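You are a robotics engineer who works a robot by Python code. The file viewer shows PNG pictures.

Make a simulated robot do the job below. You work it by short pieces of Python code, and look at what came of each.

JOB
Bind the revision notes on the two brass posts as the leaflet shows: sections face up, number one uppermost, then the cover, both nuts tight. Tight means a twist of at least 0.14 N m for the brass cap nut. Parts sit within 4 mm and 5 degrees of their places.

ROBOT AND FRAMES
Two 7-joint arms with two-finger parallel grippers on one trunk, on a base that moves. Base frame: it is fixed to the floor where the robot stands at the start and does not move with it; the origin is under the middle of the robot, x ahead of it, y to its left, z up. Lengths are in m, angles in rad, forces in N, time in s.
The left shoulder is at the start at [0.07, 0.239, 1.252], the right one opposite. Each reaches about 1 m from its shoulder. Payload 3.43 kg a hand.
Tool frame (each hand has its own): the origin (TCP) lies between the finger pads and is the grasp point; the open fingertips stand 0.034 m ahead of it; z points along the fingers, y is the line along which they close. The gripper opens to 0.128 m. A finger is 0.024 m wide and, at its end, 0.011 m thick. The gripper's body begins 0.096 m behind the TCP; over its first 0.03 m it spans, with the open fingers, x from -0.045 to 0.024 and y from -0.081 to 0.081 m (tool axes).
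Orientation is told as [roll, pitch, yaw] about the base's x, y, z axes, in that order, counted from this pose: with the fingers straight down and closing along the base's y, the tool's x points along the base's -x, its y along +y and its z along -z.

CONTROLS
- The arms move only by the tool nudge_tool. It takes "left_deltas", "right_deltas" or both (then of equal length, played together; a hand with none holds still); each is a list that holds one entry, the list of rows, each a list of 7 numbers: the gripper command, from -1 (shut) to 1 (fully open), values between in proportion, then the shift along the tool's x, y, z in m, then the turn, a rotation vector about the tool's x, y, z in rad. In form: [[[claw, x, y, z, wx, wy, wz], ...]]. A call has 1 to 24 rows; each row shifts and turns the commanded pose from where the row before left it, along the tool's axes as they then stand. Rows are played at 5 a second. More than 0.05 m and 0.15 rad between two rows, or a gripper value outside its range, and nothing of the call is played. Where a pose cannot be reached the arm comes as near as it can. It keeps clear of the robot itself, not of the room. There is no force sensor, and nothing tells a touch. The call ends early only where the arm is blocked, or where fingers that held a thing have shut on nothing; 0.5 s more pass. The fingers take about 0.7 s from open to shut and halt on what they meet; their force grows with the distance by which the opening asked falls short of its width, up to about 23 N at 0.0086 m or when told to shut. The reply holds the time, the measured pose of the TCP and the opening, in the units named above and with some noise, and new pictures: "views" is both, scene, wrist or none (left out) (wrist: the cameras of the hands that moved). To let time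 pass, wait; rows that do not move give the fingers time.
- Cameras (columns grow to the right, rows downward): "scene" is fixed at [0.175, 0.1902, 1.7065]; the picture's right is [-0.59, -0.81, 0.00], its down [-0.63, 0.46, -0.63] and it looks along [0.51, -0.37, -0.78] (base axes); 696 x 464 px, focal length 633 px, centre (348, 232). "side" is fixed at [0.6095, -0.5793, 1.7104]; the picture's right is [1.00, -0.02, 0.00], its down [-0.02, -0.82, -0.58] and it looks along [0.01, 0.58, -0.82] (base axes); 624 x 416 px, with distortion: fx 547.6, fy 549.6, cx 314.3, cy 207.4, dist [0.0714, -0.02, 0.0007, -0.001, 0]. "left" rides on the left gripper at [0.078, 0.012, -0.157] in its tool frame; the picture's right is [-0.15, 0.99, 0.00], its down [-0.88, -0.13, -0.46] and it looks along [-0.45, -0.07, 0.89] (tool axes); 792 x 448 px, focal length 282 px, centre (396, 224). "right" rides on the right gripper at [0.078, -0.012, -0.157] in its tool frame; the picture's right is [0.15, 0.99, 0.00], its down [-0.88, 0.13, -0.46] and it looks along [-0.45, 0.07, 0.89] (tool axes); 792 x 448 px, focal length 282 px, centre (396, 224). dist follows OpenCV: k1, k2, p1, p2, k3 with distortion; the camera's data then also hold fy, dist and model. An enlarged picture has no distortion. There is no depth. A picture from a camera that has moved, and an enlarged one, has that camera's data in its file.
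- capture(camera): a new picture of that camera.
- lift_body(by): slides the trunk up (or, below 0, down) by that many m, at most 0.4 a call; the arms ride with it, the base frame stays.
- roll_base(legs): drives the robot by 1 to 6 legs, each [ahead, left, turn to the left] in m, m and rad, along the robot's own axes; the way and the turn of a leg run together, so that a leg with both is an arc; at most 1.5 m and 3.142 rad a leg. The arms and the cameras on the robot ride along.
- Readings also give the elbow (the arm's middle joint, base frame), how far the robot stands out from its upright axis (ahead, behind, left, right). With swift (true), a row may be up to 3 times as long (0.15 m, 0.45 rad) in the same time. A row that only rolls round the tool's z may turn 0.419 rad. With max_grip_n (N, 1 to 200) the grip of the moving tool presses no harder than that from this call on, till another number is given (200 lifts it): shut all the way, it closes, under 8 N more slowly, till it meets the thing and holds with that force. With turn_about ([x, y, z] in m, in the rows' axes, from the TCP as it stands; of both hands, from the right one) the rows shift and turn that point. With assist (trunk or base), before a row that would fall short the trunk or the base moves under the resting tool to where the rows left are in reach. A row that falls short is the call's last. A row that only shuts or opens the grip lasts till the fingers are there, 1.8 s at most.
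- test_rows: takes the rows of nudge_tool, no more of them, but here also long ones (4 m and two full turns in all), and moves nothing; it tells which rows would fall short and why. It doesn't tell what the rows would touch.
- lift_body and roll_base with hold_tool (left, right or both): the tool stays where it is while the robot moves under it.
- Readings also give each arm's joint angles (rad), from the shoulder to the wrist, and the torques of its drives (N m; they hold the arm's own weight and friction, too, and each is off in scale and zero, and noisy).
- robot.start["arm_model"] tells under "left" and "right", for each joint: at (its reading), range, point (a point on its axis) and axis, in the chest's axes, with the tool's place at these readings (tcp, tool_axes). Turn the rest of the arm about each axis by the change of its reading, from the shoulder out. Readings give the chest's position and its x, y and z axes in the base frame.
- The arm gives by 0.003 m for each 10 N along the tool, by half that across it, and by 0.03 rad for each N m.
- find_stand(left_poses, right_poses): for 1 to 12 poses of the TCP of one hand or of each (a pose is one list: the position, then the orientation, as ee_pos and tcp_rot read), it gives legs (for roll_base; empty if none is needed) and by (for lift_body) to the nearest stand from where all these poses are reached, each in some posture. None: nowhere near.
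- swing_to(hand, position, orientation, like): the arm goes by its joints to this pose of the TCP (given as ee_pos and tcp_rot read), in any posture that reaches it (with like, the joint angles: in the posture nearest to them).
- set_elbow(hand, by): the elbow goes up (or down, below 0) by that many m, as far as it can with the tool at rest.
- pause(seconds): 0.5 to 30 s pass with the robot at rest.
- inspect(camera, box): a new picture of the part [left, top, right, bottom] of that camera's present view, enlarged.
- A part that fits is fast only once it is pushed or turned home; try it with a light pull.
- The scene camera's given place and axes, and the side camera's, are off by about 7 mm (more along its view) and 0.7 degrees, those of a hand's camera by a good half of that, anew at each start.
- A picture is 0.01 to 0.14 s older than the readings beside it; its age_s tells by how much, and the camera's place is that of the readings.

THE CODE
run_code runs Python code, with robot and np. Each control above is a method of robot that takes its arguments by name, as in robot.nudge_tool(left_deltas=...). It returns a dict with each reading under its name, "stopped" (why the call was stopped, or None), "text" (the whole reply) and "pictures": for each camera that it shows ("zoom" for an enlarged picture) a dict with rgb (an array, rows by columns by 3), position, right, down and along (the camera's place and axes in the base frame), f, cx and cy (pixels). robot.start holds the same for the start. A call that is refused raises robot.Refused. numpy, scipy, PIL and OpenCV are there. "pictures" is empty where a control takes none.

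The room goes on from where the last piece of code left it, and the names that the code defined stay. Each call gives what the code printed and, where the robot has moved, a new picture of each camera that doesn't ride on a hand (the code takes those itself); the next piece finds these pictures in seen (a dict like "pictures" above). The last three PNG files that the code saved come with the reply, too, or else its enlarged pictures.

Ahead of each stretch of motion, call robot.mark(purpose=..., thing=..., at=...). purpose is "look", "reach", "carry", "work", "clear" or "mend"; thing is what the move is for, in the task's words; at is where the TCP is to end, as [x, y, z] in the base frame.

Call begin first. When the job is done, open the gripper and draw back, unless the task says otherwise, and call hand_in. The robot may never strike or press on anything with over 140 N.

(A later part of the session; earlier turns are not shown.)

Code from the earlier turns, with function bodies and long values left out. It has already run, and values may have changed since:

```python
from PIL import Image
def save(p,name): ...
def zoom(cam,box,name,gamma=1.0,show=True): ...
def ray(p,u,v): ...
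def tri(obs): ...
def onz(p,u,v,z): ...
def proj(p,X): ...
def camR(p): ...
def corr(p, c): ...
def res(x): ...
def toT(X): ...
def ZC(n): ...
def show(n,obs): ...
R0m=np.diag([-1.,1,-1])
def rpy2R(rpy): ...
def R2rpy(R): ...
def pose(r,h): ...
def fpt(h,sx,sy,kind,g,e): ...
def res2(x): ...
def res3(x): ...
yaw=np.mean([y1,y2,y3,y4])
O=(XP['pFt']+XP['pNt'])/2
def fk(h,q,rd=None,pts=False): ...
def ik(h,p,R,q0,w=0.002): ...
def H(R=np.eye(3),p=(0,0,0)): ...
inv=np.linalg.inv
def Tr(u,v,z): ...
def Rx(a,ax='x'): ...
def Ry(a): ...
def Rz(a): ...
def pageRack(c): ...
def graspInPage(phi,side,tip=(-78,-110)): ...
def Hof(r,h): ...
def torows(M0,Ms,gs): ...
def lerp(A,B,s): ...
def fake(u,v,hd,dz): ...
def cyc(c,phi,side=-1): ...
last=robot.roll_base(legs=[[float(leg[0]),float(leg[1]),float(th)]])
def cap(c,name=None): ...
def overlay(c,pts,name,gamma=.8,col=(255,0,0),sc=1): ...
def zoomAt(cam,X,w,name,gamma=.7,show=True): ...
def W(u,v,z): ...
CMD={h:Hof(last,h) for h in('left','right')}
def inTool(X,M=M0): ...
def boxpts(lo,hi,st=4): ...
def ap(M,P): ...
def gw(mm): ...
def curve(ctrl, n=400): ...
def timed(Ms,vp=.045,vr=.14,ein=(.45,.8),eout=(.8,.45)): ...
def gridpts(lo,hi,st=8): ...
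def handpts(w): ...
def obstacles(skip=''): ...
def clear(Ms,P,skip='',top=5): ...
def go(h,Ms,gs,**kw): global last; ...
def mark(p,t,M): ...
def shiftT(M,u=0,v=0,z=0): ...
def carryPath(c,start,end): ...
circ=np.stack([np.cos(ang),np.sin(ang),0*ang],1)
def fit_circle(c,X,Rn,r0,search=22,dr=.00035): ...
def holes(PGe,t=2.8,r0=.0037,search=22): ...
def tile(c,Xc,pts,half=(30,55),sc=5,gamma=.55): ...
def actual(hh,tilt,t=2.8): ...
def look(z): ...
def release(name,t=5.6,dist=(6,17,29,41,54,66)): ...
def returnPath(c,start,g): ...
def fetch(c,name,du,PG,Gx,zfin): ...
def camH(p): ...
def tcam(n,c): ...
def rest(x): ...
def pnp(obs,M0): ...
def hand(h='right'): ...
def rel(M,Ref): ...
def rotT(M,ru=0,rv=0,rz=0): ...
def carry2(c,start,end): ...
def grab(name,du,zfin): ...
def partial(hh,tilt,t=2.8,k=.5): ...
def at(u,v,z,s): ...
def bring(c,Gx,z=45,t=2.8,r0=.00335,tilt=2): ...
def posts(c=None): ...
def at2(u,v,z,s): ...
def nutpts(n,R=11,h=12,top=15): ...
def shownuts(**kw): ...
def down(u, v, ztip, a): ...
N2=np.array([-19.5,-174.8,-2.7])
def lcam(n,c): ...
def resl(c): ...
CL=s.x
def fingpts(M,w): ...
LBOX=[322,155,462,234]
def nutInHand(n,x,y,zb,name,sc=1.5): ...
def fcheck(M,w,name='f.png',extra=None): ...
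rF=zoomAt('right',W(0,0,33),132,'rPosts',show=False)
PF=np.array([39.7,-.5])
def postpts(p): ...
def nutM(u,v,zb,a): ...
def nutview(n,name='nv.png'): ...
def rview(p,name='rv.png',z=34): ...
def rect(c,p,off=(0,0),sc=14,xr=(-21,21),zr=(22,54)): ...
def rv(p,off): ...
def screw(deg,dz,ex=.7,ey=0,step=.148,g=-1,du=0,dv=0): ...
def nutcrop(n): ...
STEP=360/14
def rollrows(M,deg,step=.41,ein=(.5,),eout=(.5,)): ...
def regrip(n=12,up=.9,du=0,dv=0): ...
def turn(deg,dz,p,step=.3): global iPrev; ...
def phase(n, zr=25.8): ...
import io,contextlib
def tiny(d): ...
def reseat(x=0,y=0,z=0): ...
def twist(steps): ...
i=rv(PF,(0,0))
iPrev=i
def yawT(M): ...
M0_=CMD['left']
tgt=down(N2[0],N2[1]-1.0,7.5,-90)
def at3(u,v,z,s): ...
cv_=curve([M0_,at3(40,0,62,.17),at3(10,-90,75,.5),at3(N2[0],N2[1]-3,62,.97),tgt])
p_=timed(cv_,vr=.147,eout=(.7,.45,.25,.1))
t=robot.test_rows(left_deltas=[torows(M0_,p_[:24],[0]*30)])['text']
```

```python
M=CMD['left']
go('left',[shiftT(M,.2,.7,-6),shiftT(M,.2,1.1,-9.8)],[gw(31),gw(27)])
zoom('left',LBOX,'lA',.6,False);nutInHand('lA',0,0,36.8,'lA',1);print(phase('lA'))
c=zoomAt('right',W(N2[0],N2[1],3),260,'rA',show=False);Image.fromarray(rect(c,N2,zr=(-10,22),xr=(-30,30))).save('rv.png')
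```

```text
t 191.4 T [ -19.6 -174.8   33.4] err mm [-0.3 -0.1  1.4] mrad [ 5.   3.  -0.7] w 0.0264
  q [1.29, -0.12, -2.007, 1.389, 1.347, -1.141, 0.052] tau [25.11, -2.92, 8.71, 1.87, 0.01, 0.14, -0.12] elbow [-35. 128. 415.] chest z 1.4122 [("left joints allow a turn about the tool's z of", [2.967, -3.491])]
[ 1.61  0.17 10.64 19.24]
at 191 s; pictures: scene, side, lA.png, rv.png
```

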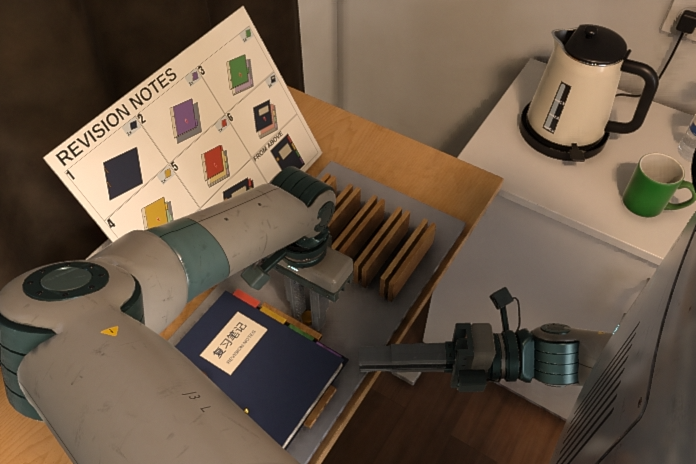

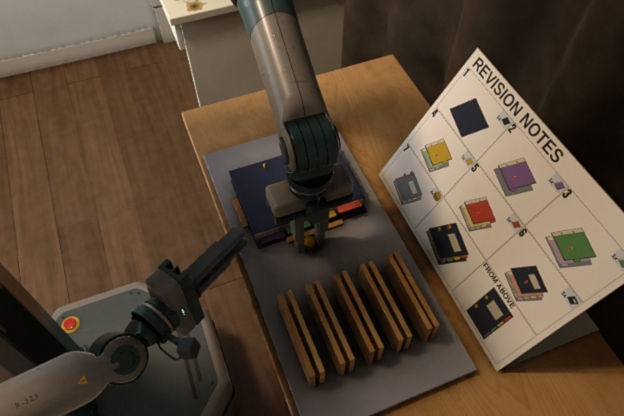

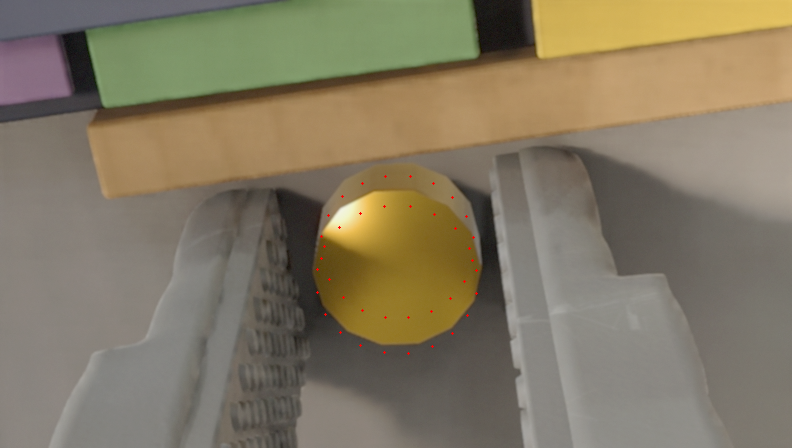

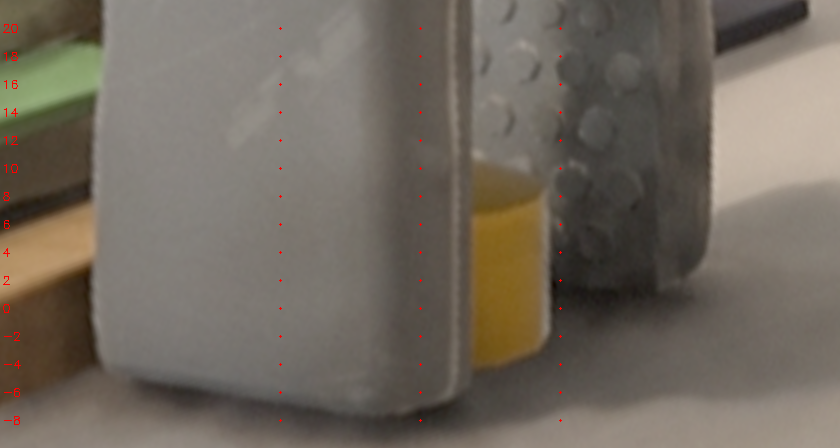

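```python
g1=shiftT(CMD['left'],.1,1.0,.3)
go('left',[g1,g1],[gw(25),-1])
zoom('left',LBOX,'lA',.6,False);ph2=phase('lA');print(ph2);assert .019<last['left_width']<.0212
M0_=CMD['left'];ex2=ph2[0]
GN=inv(nutM(N2[0],N2[1],-2.7,-90))@M0_;print(GN[:3,3]*1000)
GN=Tr(0,0,GN[2,3]*1000)@H(R0m)@Tr(-ex2,0,0)
PN=np.array([-40.3,0.]);A2=70
end=nutM(*PN,40,A2)@GN
cv_=curve([M0_,at3(N2[0],N2[1]-3,30,0.01),at3(-22,-170,62,.15),at3(-33,-70,68,.6),at3(-40,-2,62,.97),end]);p_=timed(cv_,vp=.03,vr=.147,ein=(.3,.7),eout=(.7,.4,.15))
print(len(p_),[(toT(M[:3,3]).round(),round(yawT(M))) for M in p_[:6]])
t=robot.test_rows(left_deltas=[torows(M0_,p_[1::2][:23]+[end],[0]*30)])['text'];print(t);assert 'every row' in t
mark('carry','second nut',nutM(*PN,29,A2)@GN)
go('left',p_,-1)
nutview([*PN,39])
iPrev=rv(PN,(0,0));Image.fromarray(iPrev).save('rv.png')
```

```text
t 192.0 T [ -18.3 -173.3   32.9] err mm [0.9 0.4 0.6] mrad [ 0.   0.  -0.7] w 0.0201
  q [1.29, -0.113, -2.007, 1.398, 1.339, -1.134, 0.059] tau [25.98, -1.94, 9.03, 2.18, 0.01, 0.12, -0.01] elbow [-34. 133. 421.] chest z 1.4122 [("left joints allow a turn about the tool's z of", [2.967, -3.491])]
[ 1.29 -0.17 10.65 18.75]
[-1.1  0.3 35. ]
29 [(array([ -19., -175.,   41.]), -90), (array([ -20., -176.,   61.]), -90), (array([ -22., -168.,   88.]), -90), (array([ -25., -141.,   97.]), -90), (array([ -28., -112.,  100.]), -90), (array([-32., -83., 101.]), -90)]
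every row is in reach
t 198.8 T [-41.1   1.3  76.9] err mm [-1.2  0.1  1.9] mrad [ 4.2  2.7 -6.2] w 0.0201
  q [1.133, 0.37, -1.695, 1.894, 1.089, -1.45, 2.801] tau [23.4, 0.5, 9.4, 4.59, -0.06, -0.02, -0.02] elbow [-66. 334. 371.] chest z 1.4123 [("left joints allow a turn about the tool's z of", [6.109, -0.698])]
at 199 s; pictures: scene, side, nv.png, rv.png
```

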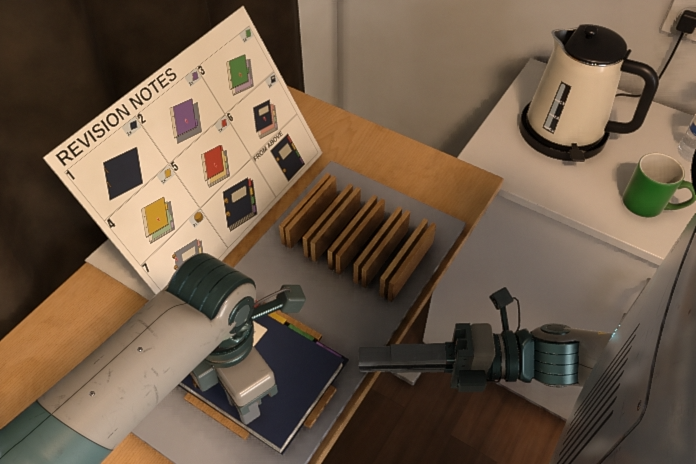

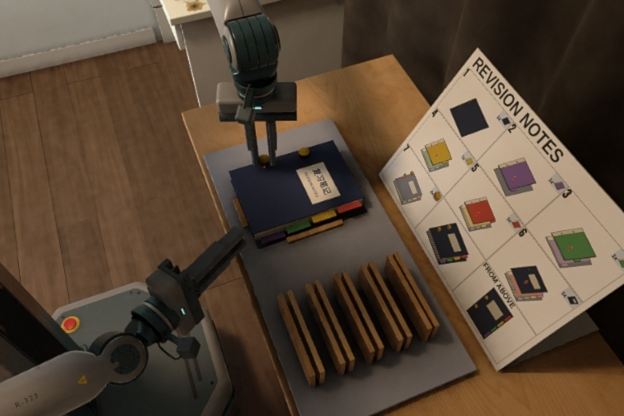

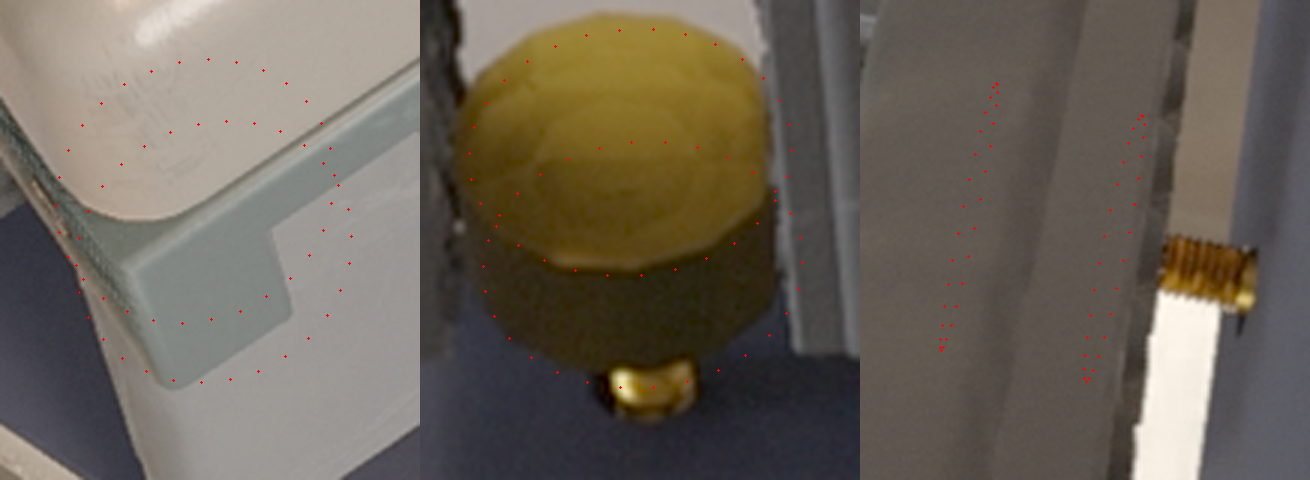

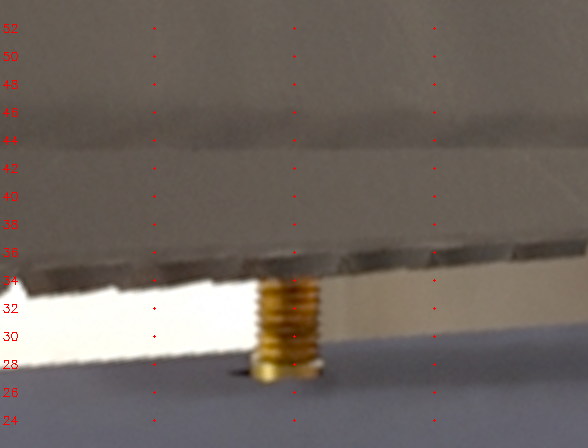

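```python
b=ZC('dA');Xc=W(*PN,39)+[0,0,.002];q=proj(b,Xc);x0,y0=int(q[0])-44,int(q[1])-48
print('post model px',(proj(b,W(*PN,27.5))-[x0,y0])*5+[420,0])
for z in(40,40.6,41.2): print('nut',toT(onz(b,x0+(616-420)/5,y0+141/5,O[2]+(z+11)/1000)))
M=Hof(last,'left')
c=zoomAt('left',W(0,0,35),230,'lW',show=False)
dn=zoomAt('side',W(*PF,31),104,'dN',show=False)
P1=np.concatenate([W(*PF,26.4)+[0,0,z/1000]+10.3*circ[::2]/1000 for z in(0,11)])
Image.fromarray(np.concatenate([tile(dn,W(*PF,31),P1,(50,56),4,.6),tile(b,W(*PN,30),postpts(PN),(50,56),4,.6),rv(PF,(0,0))],1)).save('n1.png')
cl=lcam('lW',CL);overlay(cl,ap(inv(M),np.r_[P1,[W(u,14.7,26.4) for u in range(-100,101,10)],[W(u,25,4.1) for u in range(-54,55,9)]]),'lW',.6,sc=1.5)
```

```text
post model px [655.4669 380.0025]
nut [-41.1   0.4  51. ]
nut [-41.2  -0.1  51.6]
nut [-41.3  -0.6  52.2]
at 199 s; pictures: n1.png, lW.png
```

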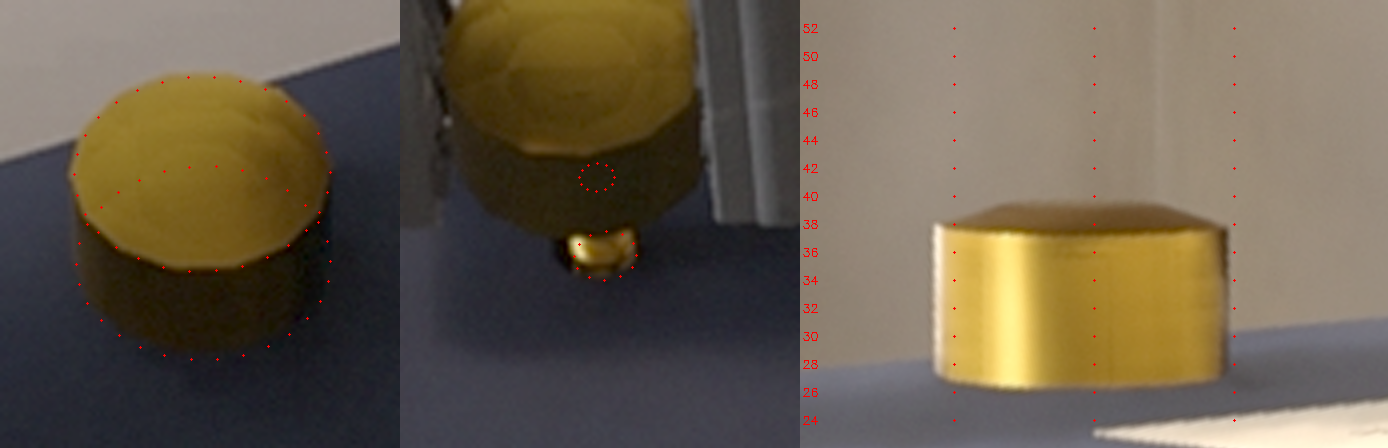

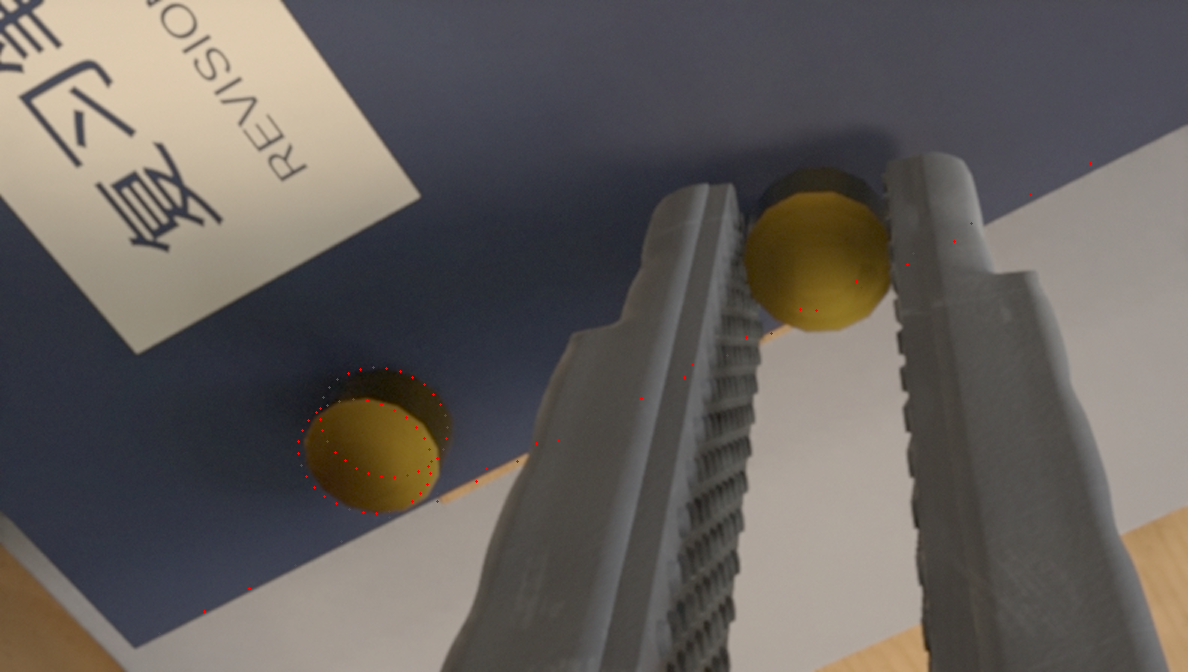

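```python
M=CMD['left']
go('left',[shiftT(M,.55,-.5,z) for z in(-2,-4.5,-6.5,-8)],-1)
iPrev=rv(PN,(0,0));Image.fromarray(np.concatenate([rect(rF,PN),iPrev],1)).save('rv.png')
nutview([-40.55,-.5,32.6])
```

```text
t 200.0 T [-39.7   1.3  70. ] err mm [-0.4  0.6  3. ] mrad [-0.3 -0.9 -0.2] w 0.0201
  q [1.121, 0.37, -1.696, 1.881, 1.075, -1.438, 2.798] tau [23.47, 0.59, 8.8, 4.1, 0.16, 0.01, -0.06] elbow [-68. 336. 367.] chest z 1.4123 [("left joints allow a turn about the tool's z of", [6.109, -0.698])]
at 200 s; pictures: scene, side, rv.png, nv.png
```

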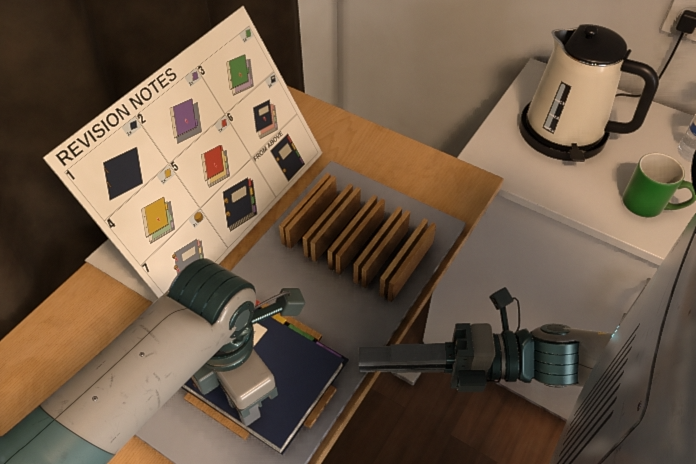

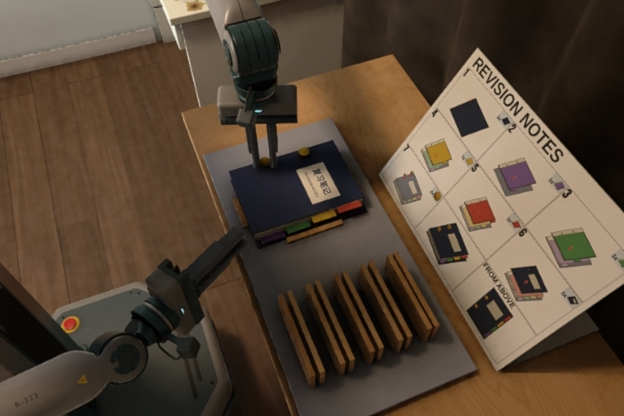

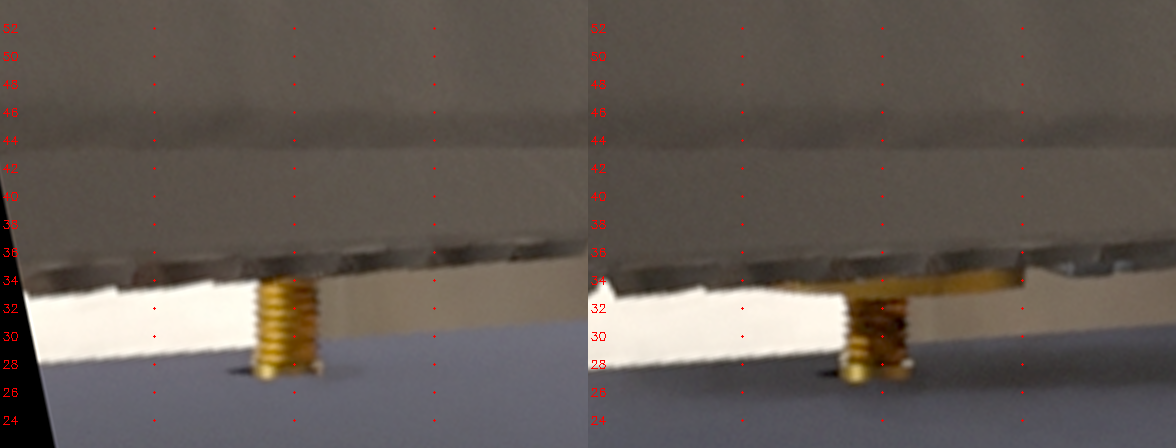

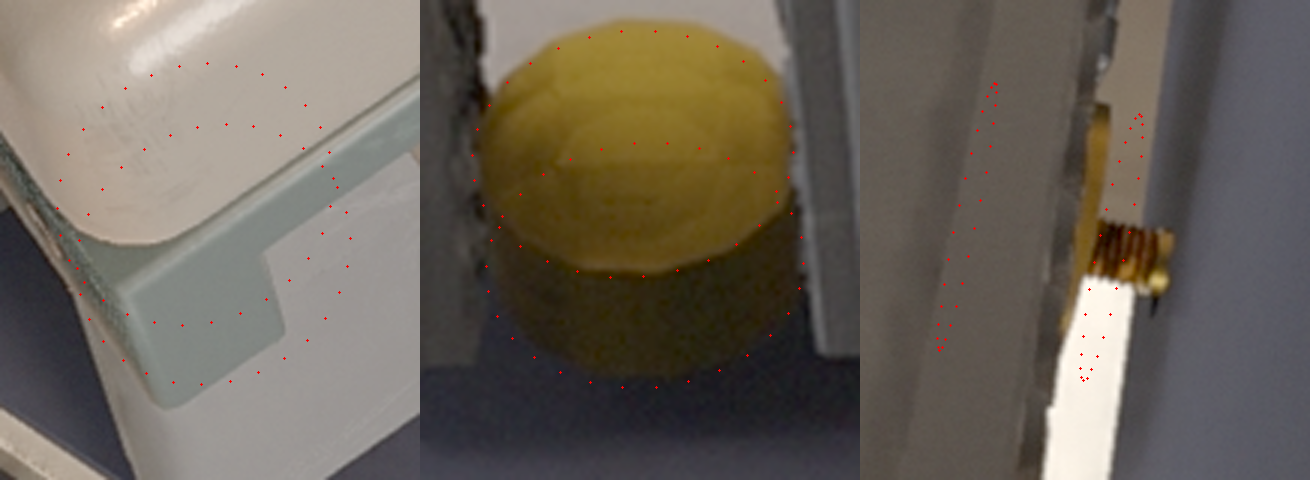

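```python
M=CMD['left']
go('left',[shiftT(M,-.1,0,z) for z in(-1.8,-3.3,-4.3)],-1)
i=rv(PN,(0,0));Image.fromarray(np.concatenate([iPrev,i],1)).save('rv.png');iPrev=i
zoom('left',LBOX,'na',.6,False);print(phase('na'))
```

```text
t 201.0 T [-39.5   1.7  66. ] err mm [-0.1  1.   3.3] mrad [ 2.2  0.3 -0.2] w 0.0201
  q [1.115, 0.368, -1.7, 1.876, 1.07, -1.435, 2.796] tau [21.94, -0.35, 9.06, 4.37, 0.07, 0.71, -0.12] elbow [-74. 334. 362.] chest z 1.4124 [("left joints allow a turn about the tool's z of", [6.109, -0.698])]
[ 1.28 -0.16 10.63 18.92]
at 201 s; pictures: scene, side, rv.png
```

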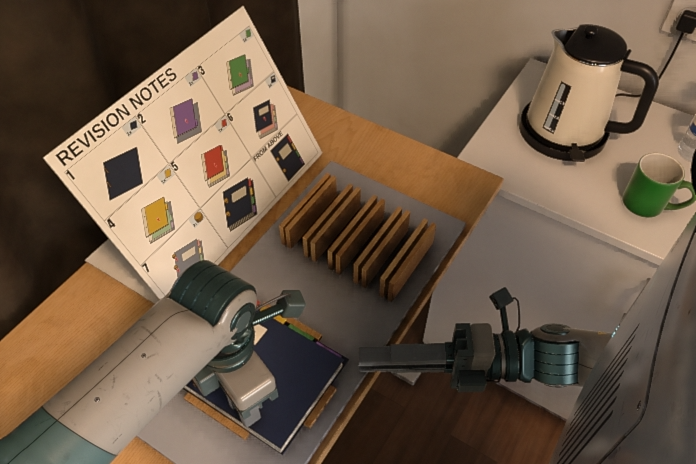

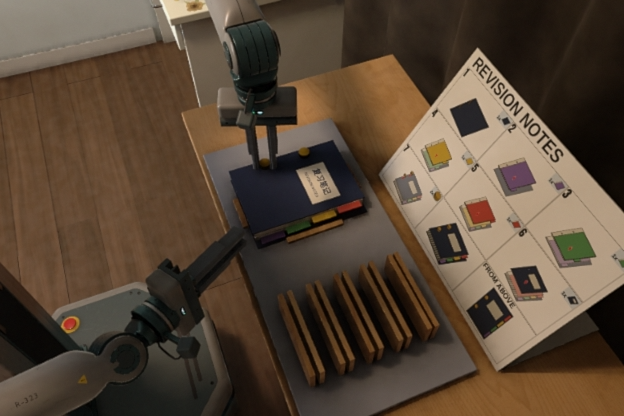

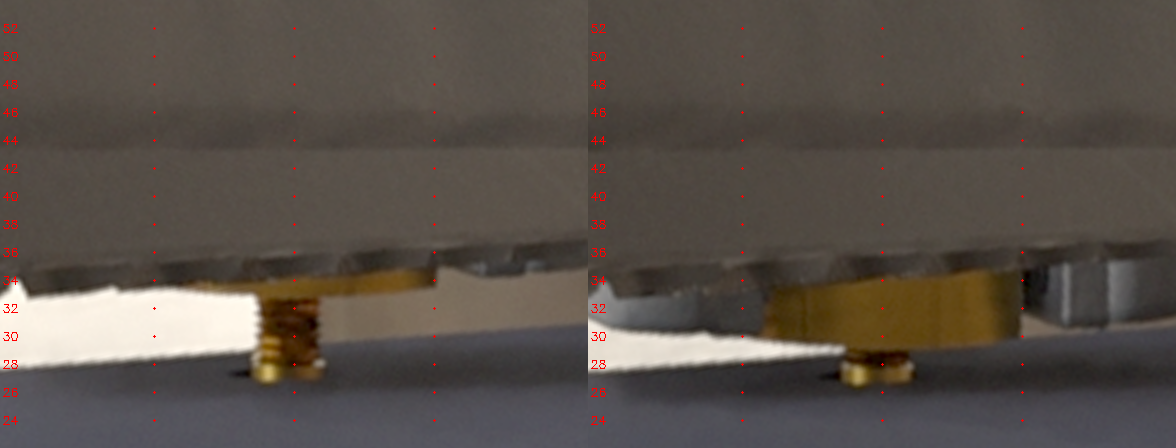

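```python
mark('work','second nut',shiftT(CMD['left'],0,0,-2))
screw(335,(.3,.7),ex=1.5,ey=-.1);tot2=335
i=rv(PN,(0,0));Image.fromarray(np.concatenate([iPrev,i],1)).save('rv.png');iPrev=i
zoom('left',LBOX,'na',.6,False);print(phase('na'))
```

```text
t 210.2 T [-40.    1.2  63.8] err mm [0.  0.5 2.1] mrad [ 5.8  2.5 -1.6] w 0.0201
  q [1.546, 0.18, -2.278, 1.874, 1.29, -0.913, -2.819] tau [25.55, -0.27, 7.99, 1.34, -0.11, 0.78, -0.07] elbow [-10. 260. 521.] chest z 1.4108 [("left joints allow a turn about the tool's z of", [0.175, -6.283])]
[ 1.21 -0.12 10.59 17.57]
at 210 s; pictures: scene, side, rv.png
```

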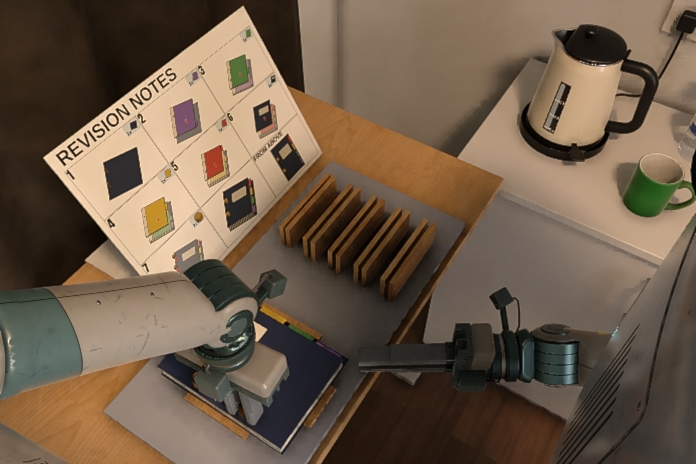

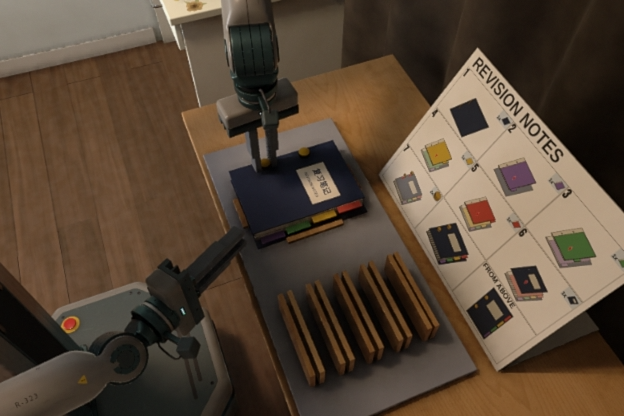

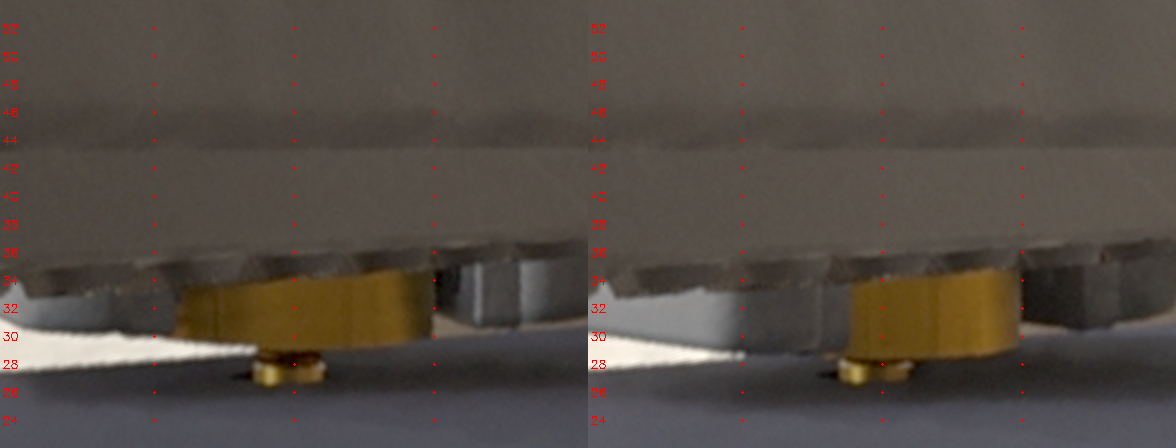

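```python
def regrip2(deg=330,up=.9,x=0,y=0):
    M=shiftT(CMD['left']@Tr(x,y,0),0,0,up);rr=rollrows(M,-deg,ein=(.3,.7),eout=(.6,.2))
    go('left',[M]+rr+[rr[-1]]*2,[gw(31)]*(len(rr)+1)+[gw(26),-1]);zoom('left',LBOX,'na',.6,False);p=phase('na');print(p);return p
p=regrip2(up=1.5,x=1.4)
if abs(p[0])<1.3:
    turn(330,.6,PN,step=.33);tot2+=330;print(phase('na'))
```

```text
t 215.0 T [-41.4   0.3  64.8] err mm [-1.5  0.9  1.6] mrad [ 0.5 -3.6 -4. ] w 0.0201
  q [0.874, 0.36, -1.393, 1.876, 0.92, -1.669, 2.559] tau [20.8, 0.46, 7.04, 5.27, 0.46, -0.07, -0.07] elbow [-116.  330.  289.] chest z 1.4132 [("left joints allow a turn about the tool's z of", [5.934, -0.698])]
[-0.42 -0.05 10.6  13.22]
t 219.6 T [-41.2   0.6  64.6] err mm [-1.3  1.3  2. ] mrad [ 0.1 -1.  -5.6] w 0.0201
  q [1.545, 0.18, -2.278, 1.876, 1.283, -0.908, -2.819] tau [24.13, -0.02, 6.65, 2.68, 0.45, 0.3, -0.12] elbow [-14. 261. 517.] chest z 1.412 [("left joints allow a turn about the tool's z of", [0.175, -6.283])]
[-0.37 -0.06 10.58 13.06]
at 220 s; pictures: scene, side, rv.png, lA.png
```

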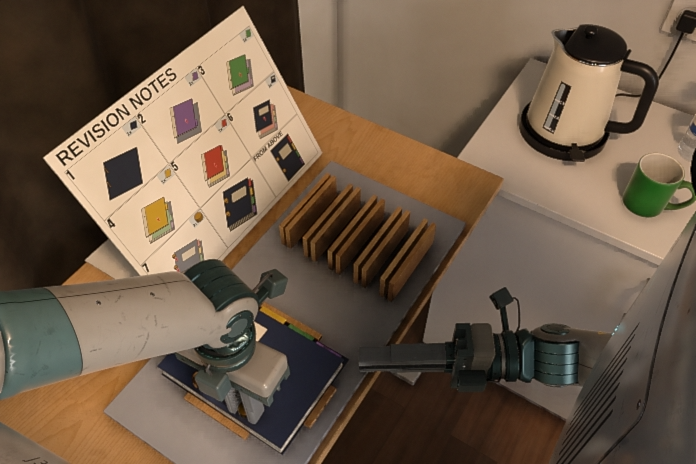

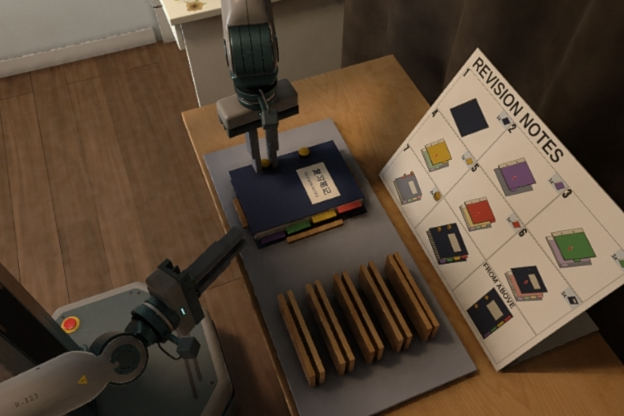

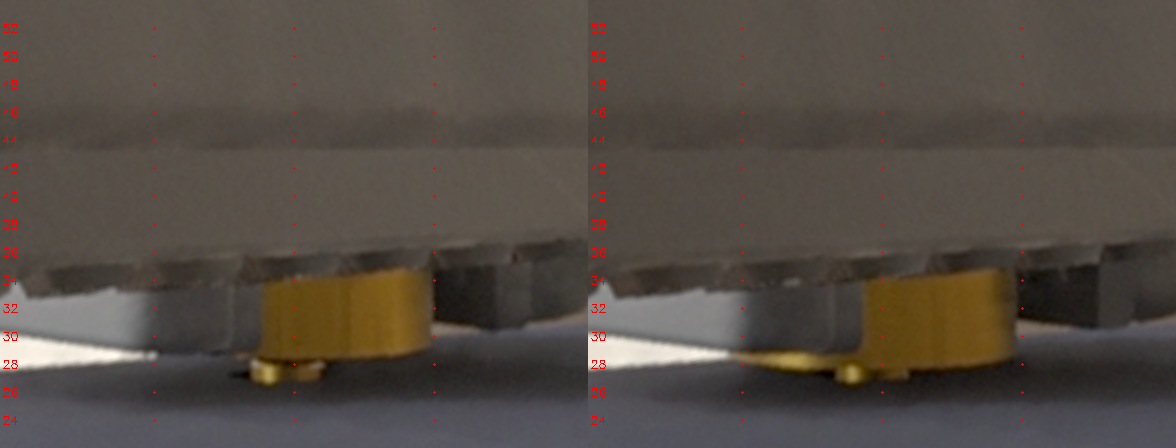

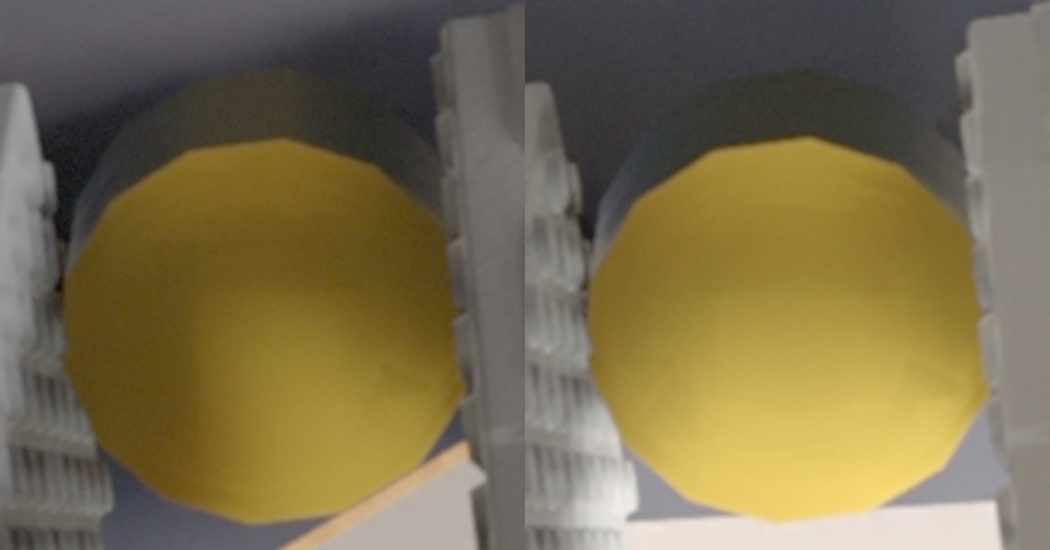

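```python
p=regrip2(up=.7)
if abs(p[0])<1.3:
    turn(330,.7,PN,step=.33);tot2+=330;print(phase('na'))
```

```text
t 225.3 T [-41.   -0.5  66.5] err mm [-1.   0.1  3.2] mrad [-0.4 -0.9 -1. ] w 0.0197
  q [0.883, 0.361, -1.401, 1.876, 0.929, -1.662, 2.564] tau [22.79, 2.18, 8.41, 5.22, -0.24, -0.21, -0.09] elbow [-116.  331.  291.] chest z 1.4124 [("left joints allow a turn about the tool's z of", [5.934, -0.698])]
[-0.34  0.03 10.52  9.14]
t 229.9 T [-40.4   0.4  66.1] err mm [-0.4  1.   3.5] mrad [-3.8 -2.3 -0.6] w 0.0197
  q [1.555, 0.175, -2.292, 1.88, 1.285, -0.89, -2.806] tau [26.0, 1.75, 6.23, 2.22, 0.3, -0.41, -0.12] elbow [-12. 261. 518.] chest z 1.4111 [("left joints allow a turn about the tool's z of", [0.175, -6.283])]
[-0.32  0.03 10.54  9.05]
at 230 s; pictures: scene, side, rv.png, lA.png
```

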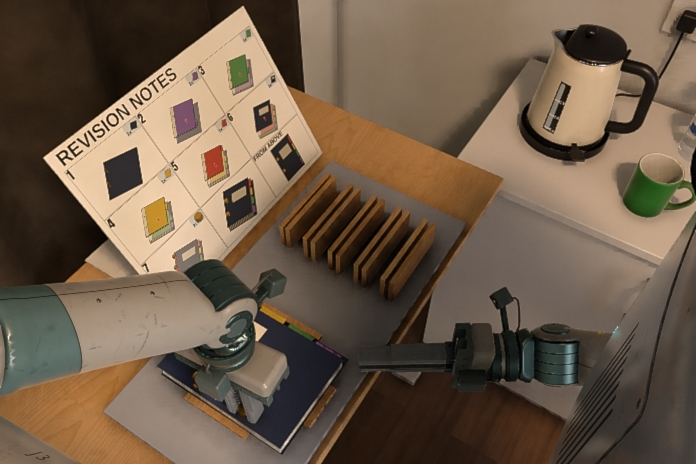

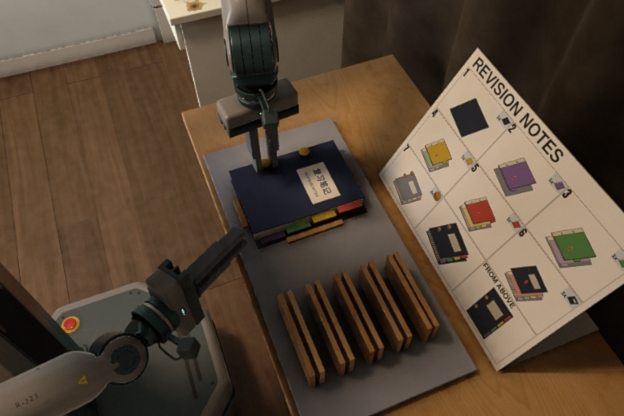

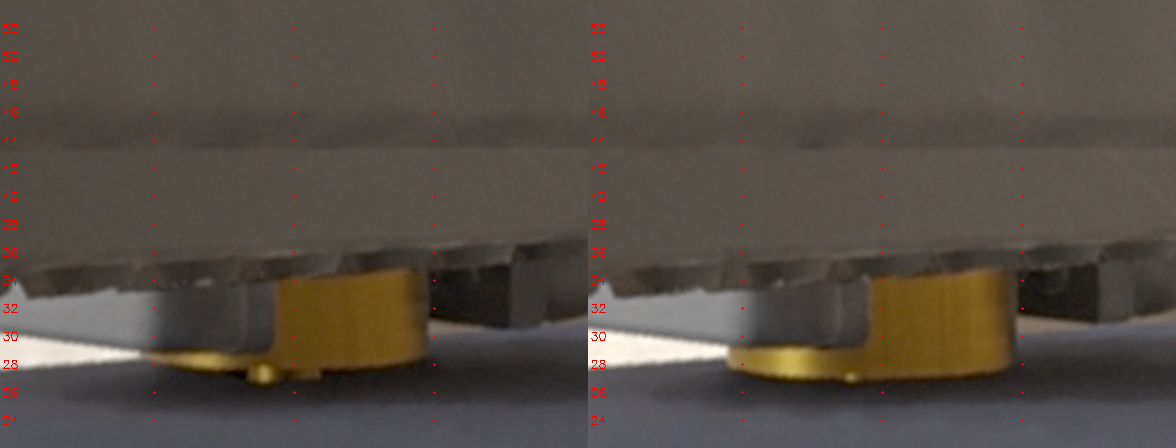

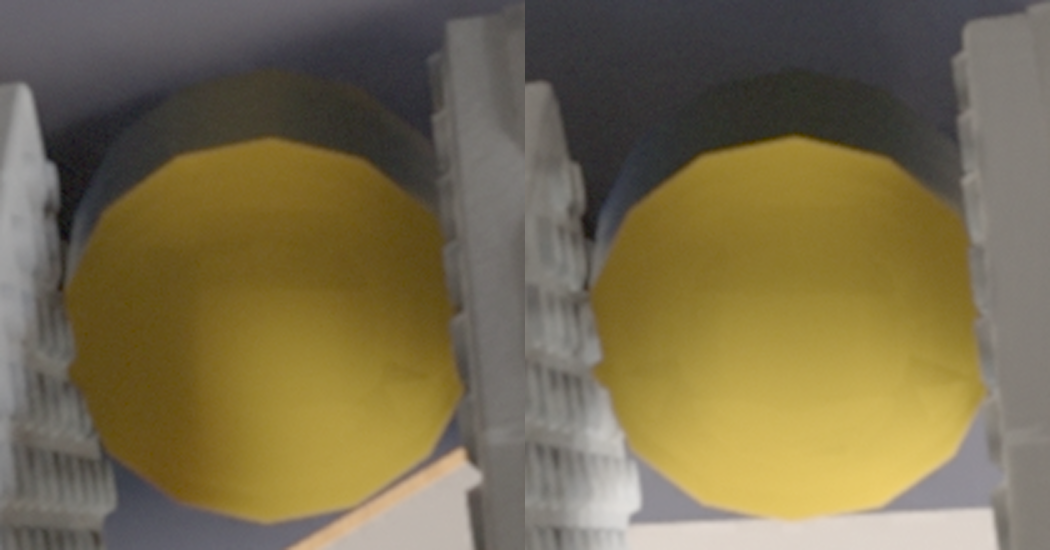

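```python
p=regrip2(up=.3)
if abs(p[0])<1.3:
    turn(330,.6,PN,step=.33);tot2+=330;print(phase('na'))
```

```text
t 235.1 T [-39.6   0.8  66.2] err mm [0.4 1.5 3.3] mrad [ 3.1  1.9 -2. ] w 0.0203
  q [0.894, 0.361, -1.41, 1.871, 0.941, -1.658, 2.566] tau [22.91, -0.88, 8.7, 5.96, -0.04, 0.56, 0.01] elbow [-114.  332.  292.] chest z 1.4121 [("left joints allow a turn about the tool's z of", [5.934, -0.698])]
[ 0.74  0.09 10.5   4.78]
t 239.7 T [-39.7   2.7  65. ] err mm [0.2 3.4 2.7] mrad [ 0.3 -3.  -7.6] w 0.0199
  q [1.553, 0.173, -2.29, 1.878, 1.283, -0.899, -2.812] tau [24.17, -0.27, 6.98, 2.89, 0.35, 0.5, -0.13] elbow [-10. 256. 519.] chest z 1.4123 [("left joints allow a turn about the tool's z of", [0.175, -6.283])]
[ 0.78  0.05 10.5   4.08]
at 240 s; pictures: scene, side, rv.png, lA.png
```

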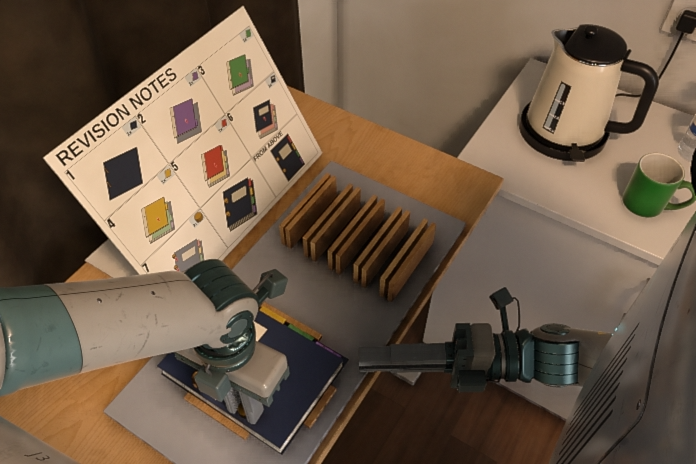

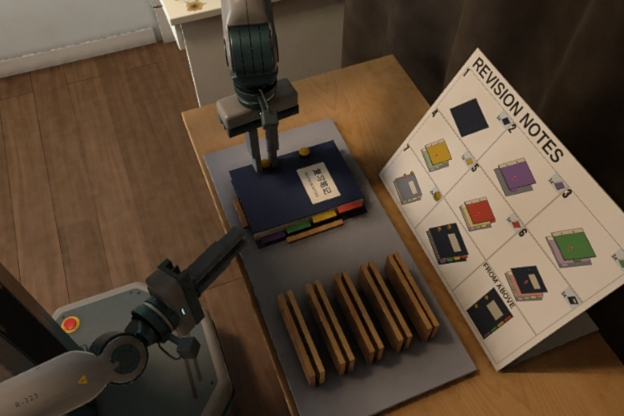

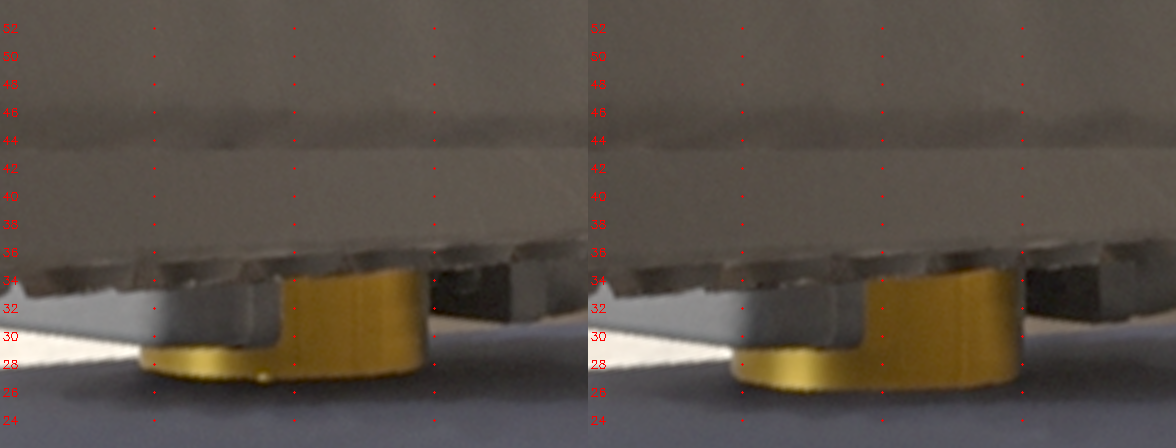

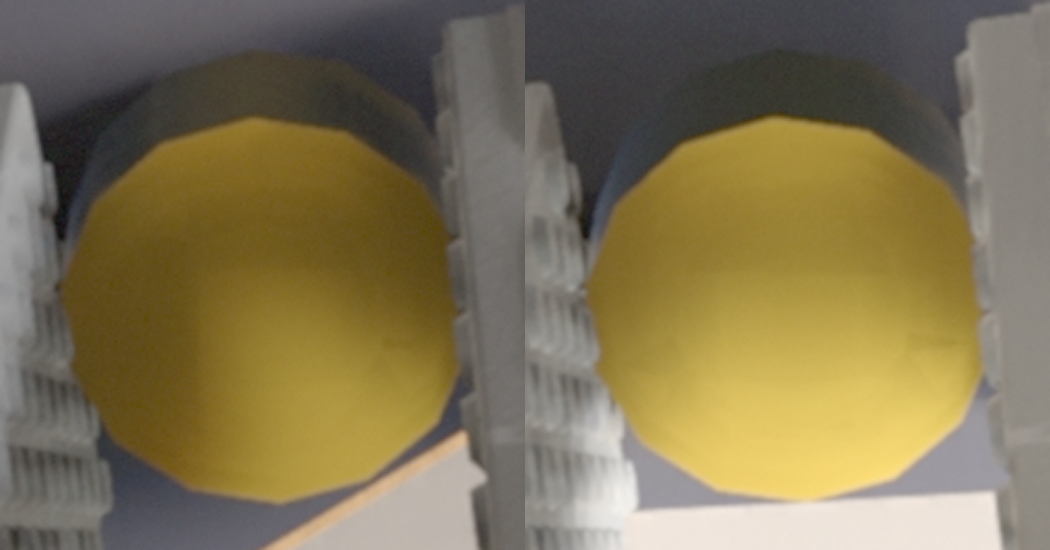

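```python
p=regrip2(up=.1)
RAMP=[]
def step(steps):
    global tot2
    p0=phase('na');M=CMD['left'];cum=np.degrees(np.cumsum(steps))
    with contextlib.redirect_stdout(io.StringIO()): go('left',[M@Rz(a) for a in cum],-1)
    zoom('left',LBOX,'na',.6,False);p1=phase('na');slip=(p0[3]-p1[3]+3)%STEP-3;tot2+=cum[-1]-slip
    tau=-(last['left_joint torques'][6]+.064);RAMP.append((tot2,tau,slip))
    print('nut angle %.1f slip %.1f tau %.3f'%(tot2,slip,tau),p1[:2],last['left_width'],last['left_joint torques'][4:6]);return tau,slip
for i in range(7):
    tau,slip=step([.15,.09,.03,.01])
    if tau>.075 or slip>1.0: break
i=rv(PN,(0,0));Image.fromarray(np.concatenate([iPrev,i],1)).save('rv.png');iPrev=i
```

```text
t 244.9 T [-40.6   1.   64.6] err mm [-0.6  1.7  2.2] mrad [ 4.4  4.6 -2. ] w 0.02
  q [0.894, 0.361, -1.417, 1.868, 0.939, -1.651, 2.569] tau [22.8, 1.99, 8.9, 4.94, -0.21, -0.11, -0.06] elbow [-116.  331.  295.] chest z 1.4126 [("left joints allow a turn about the tool's z of", [5.934, -0.698])]
[ 0.17  0.03 10.55  0.34]
nut angle 1340.9 slip 0.2 tau -0.024 [0.17 0.02] 0.02 [0.29, -0.13]
nut angle 1357.1 slip -0.2 tau 0.006 [0.19 0.02] 0.02 [0.64, 0.13]
nut angle 1373.0 slip 0.1 tau 0.046 [0.19 0.01] 0.02 [0.55, 0.11]
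nut angle 1389.1 slip -0.0 tau 0.016 [0.19 0.01] 0.02 [0.21, -0.21]
nut angle 1405.0 slip 0.1 tau -0.044 [0.18 0.04] 0.02 [0.34, 0.32]
nut angle 1421.2 slip -0.2 tau 0.056 [0.18 0.01] 0.02 [0.41, 0.1]
nut angle 1436.8 slip 0.5 tau 0.116 [0.18 0.03] 0.02 [0.19, 0.55]
at 255 s; pictures: scene, side, rv.png
```

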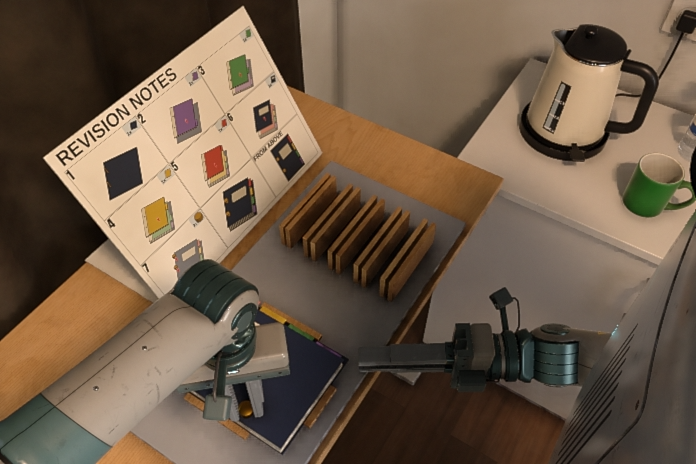

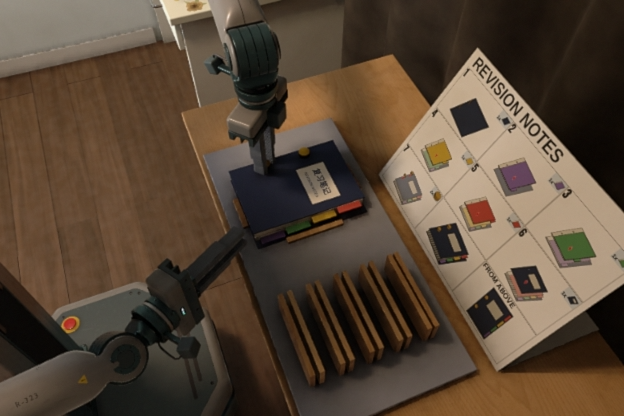

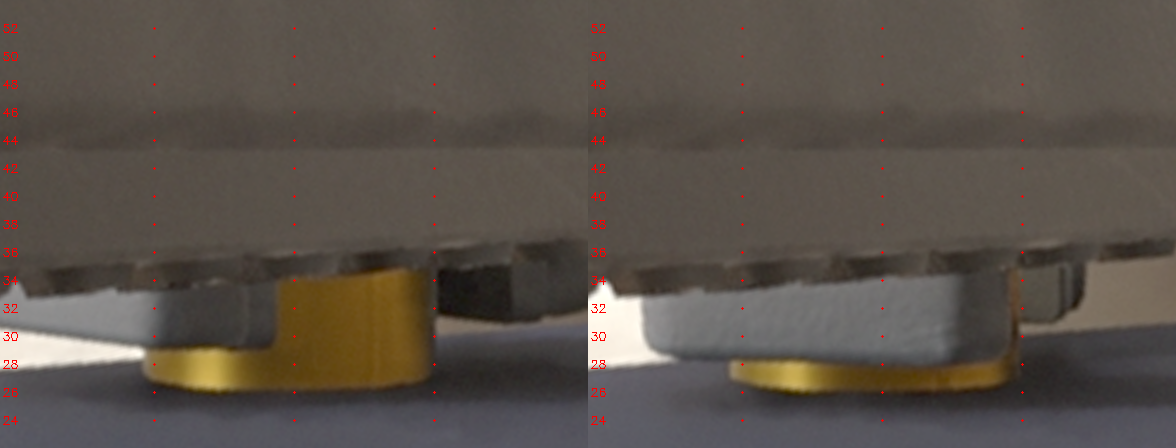

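```python
for i in range(4):
    tau,slip=step([.06,.035,.01])
    if slip>3.5 or tau>.24: break
Image.fromarray(nutcrop('na')).save('lA.png')
```

```text
nut angle 1440.6 slip 2.2 tau 0.156 [0.49 0.01] 0.0201 [0.3, 0.21]
nut angle 1440.5 slip 6.2 tau 0.116 [0.42 0.04] 0.0201 [0.16, 0.48]
at 256 s; pictures: scene, side, lA.png
```

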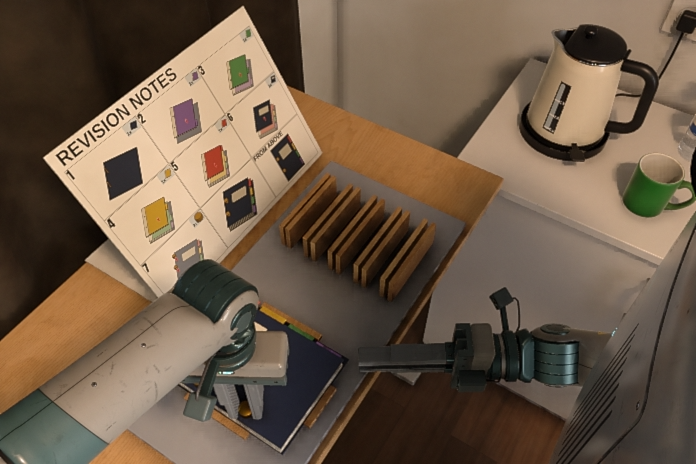

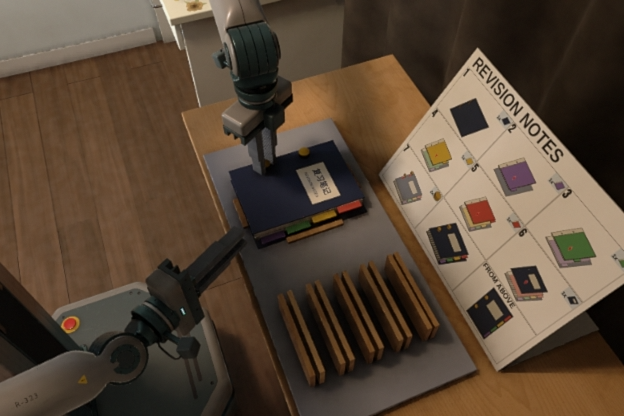

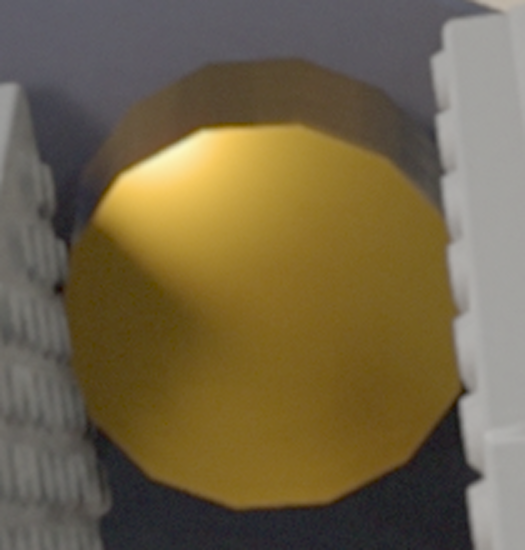

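```python
twist([.415,.415,.06,.03,.015])
i=rv(PN,(0,0));Image.fromarray(np.concatenate([iPrev,i],1)).save('rv.png');iPrev=i
```

```text
t 258.2 T [-40.7   1.   65.3] err mm [-0.8  1.6  2.9] mrad [1.3 0.5 3. ] w 0.0201
  q [1.297, 0.321, -1.936, 1.874, 1.166, -1.239, -0.291] tau [24.12, 0.01, 8.68, 4.37, 0.4, 0.2, -0.19] elbow [-39. 314. 425.] chest z 1.4131 [("left joints allow a turn about the tool's z of", [2.967, -3.84])]
[ 1.17  0.09 10.46 24.13] hand turned 53.6 nut followed (mod 25.7) 9.1 tau7 net 0.126
at 258 s; pictures: scene, side, rv.png
```

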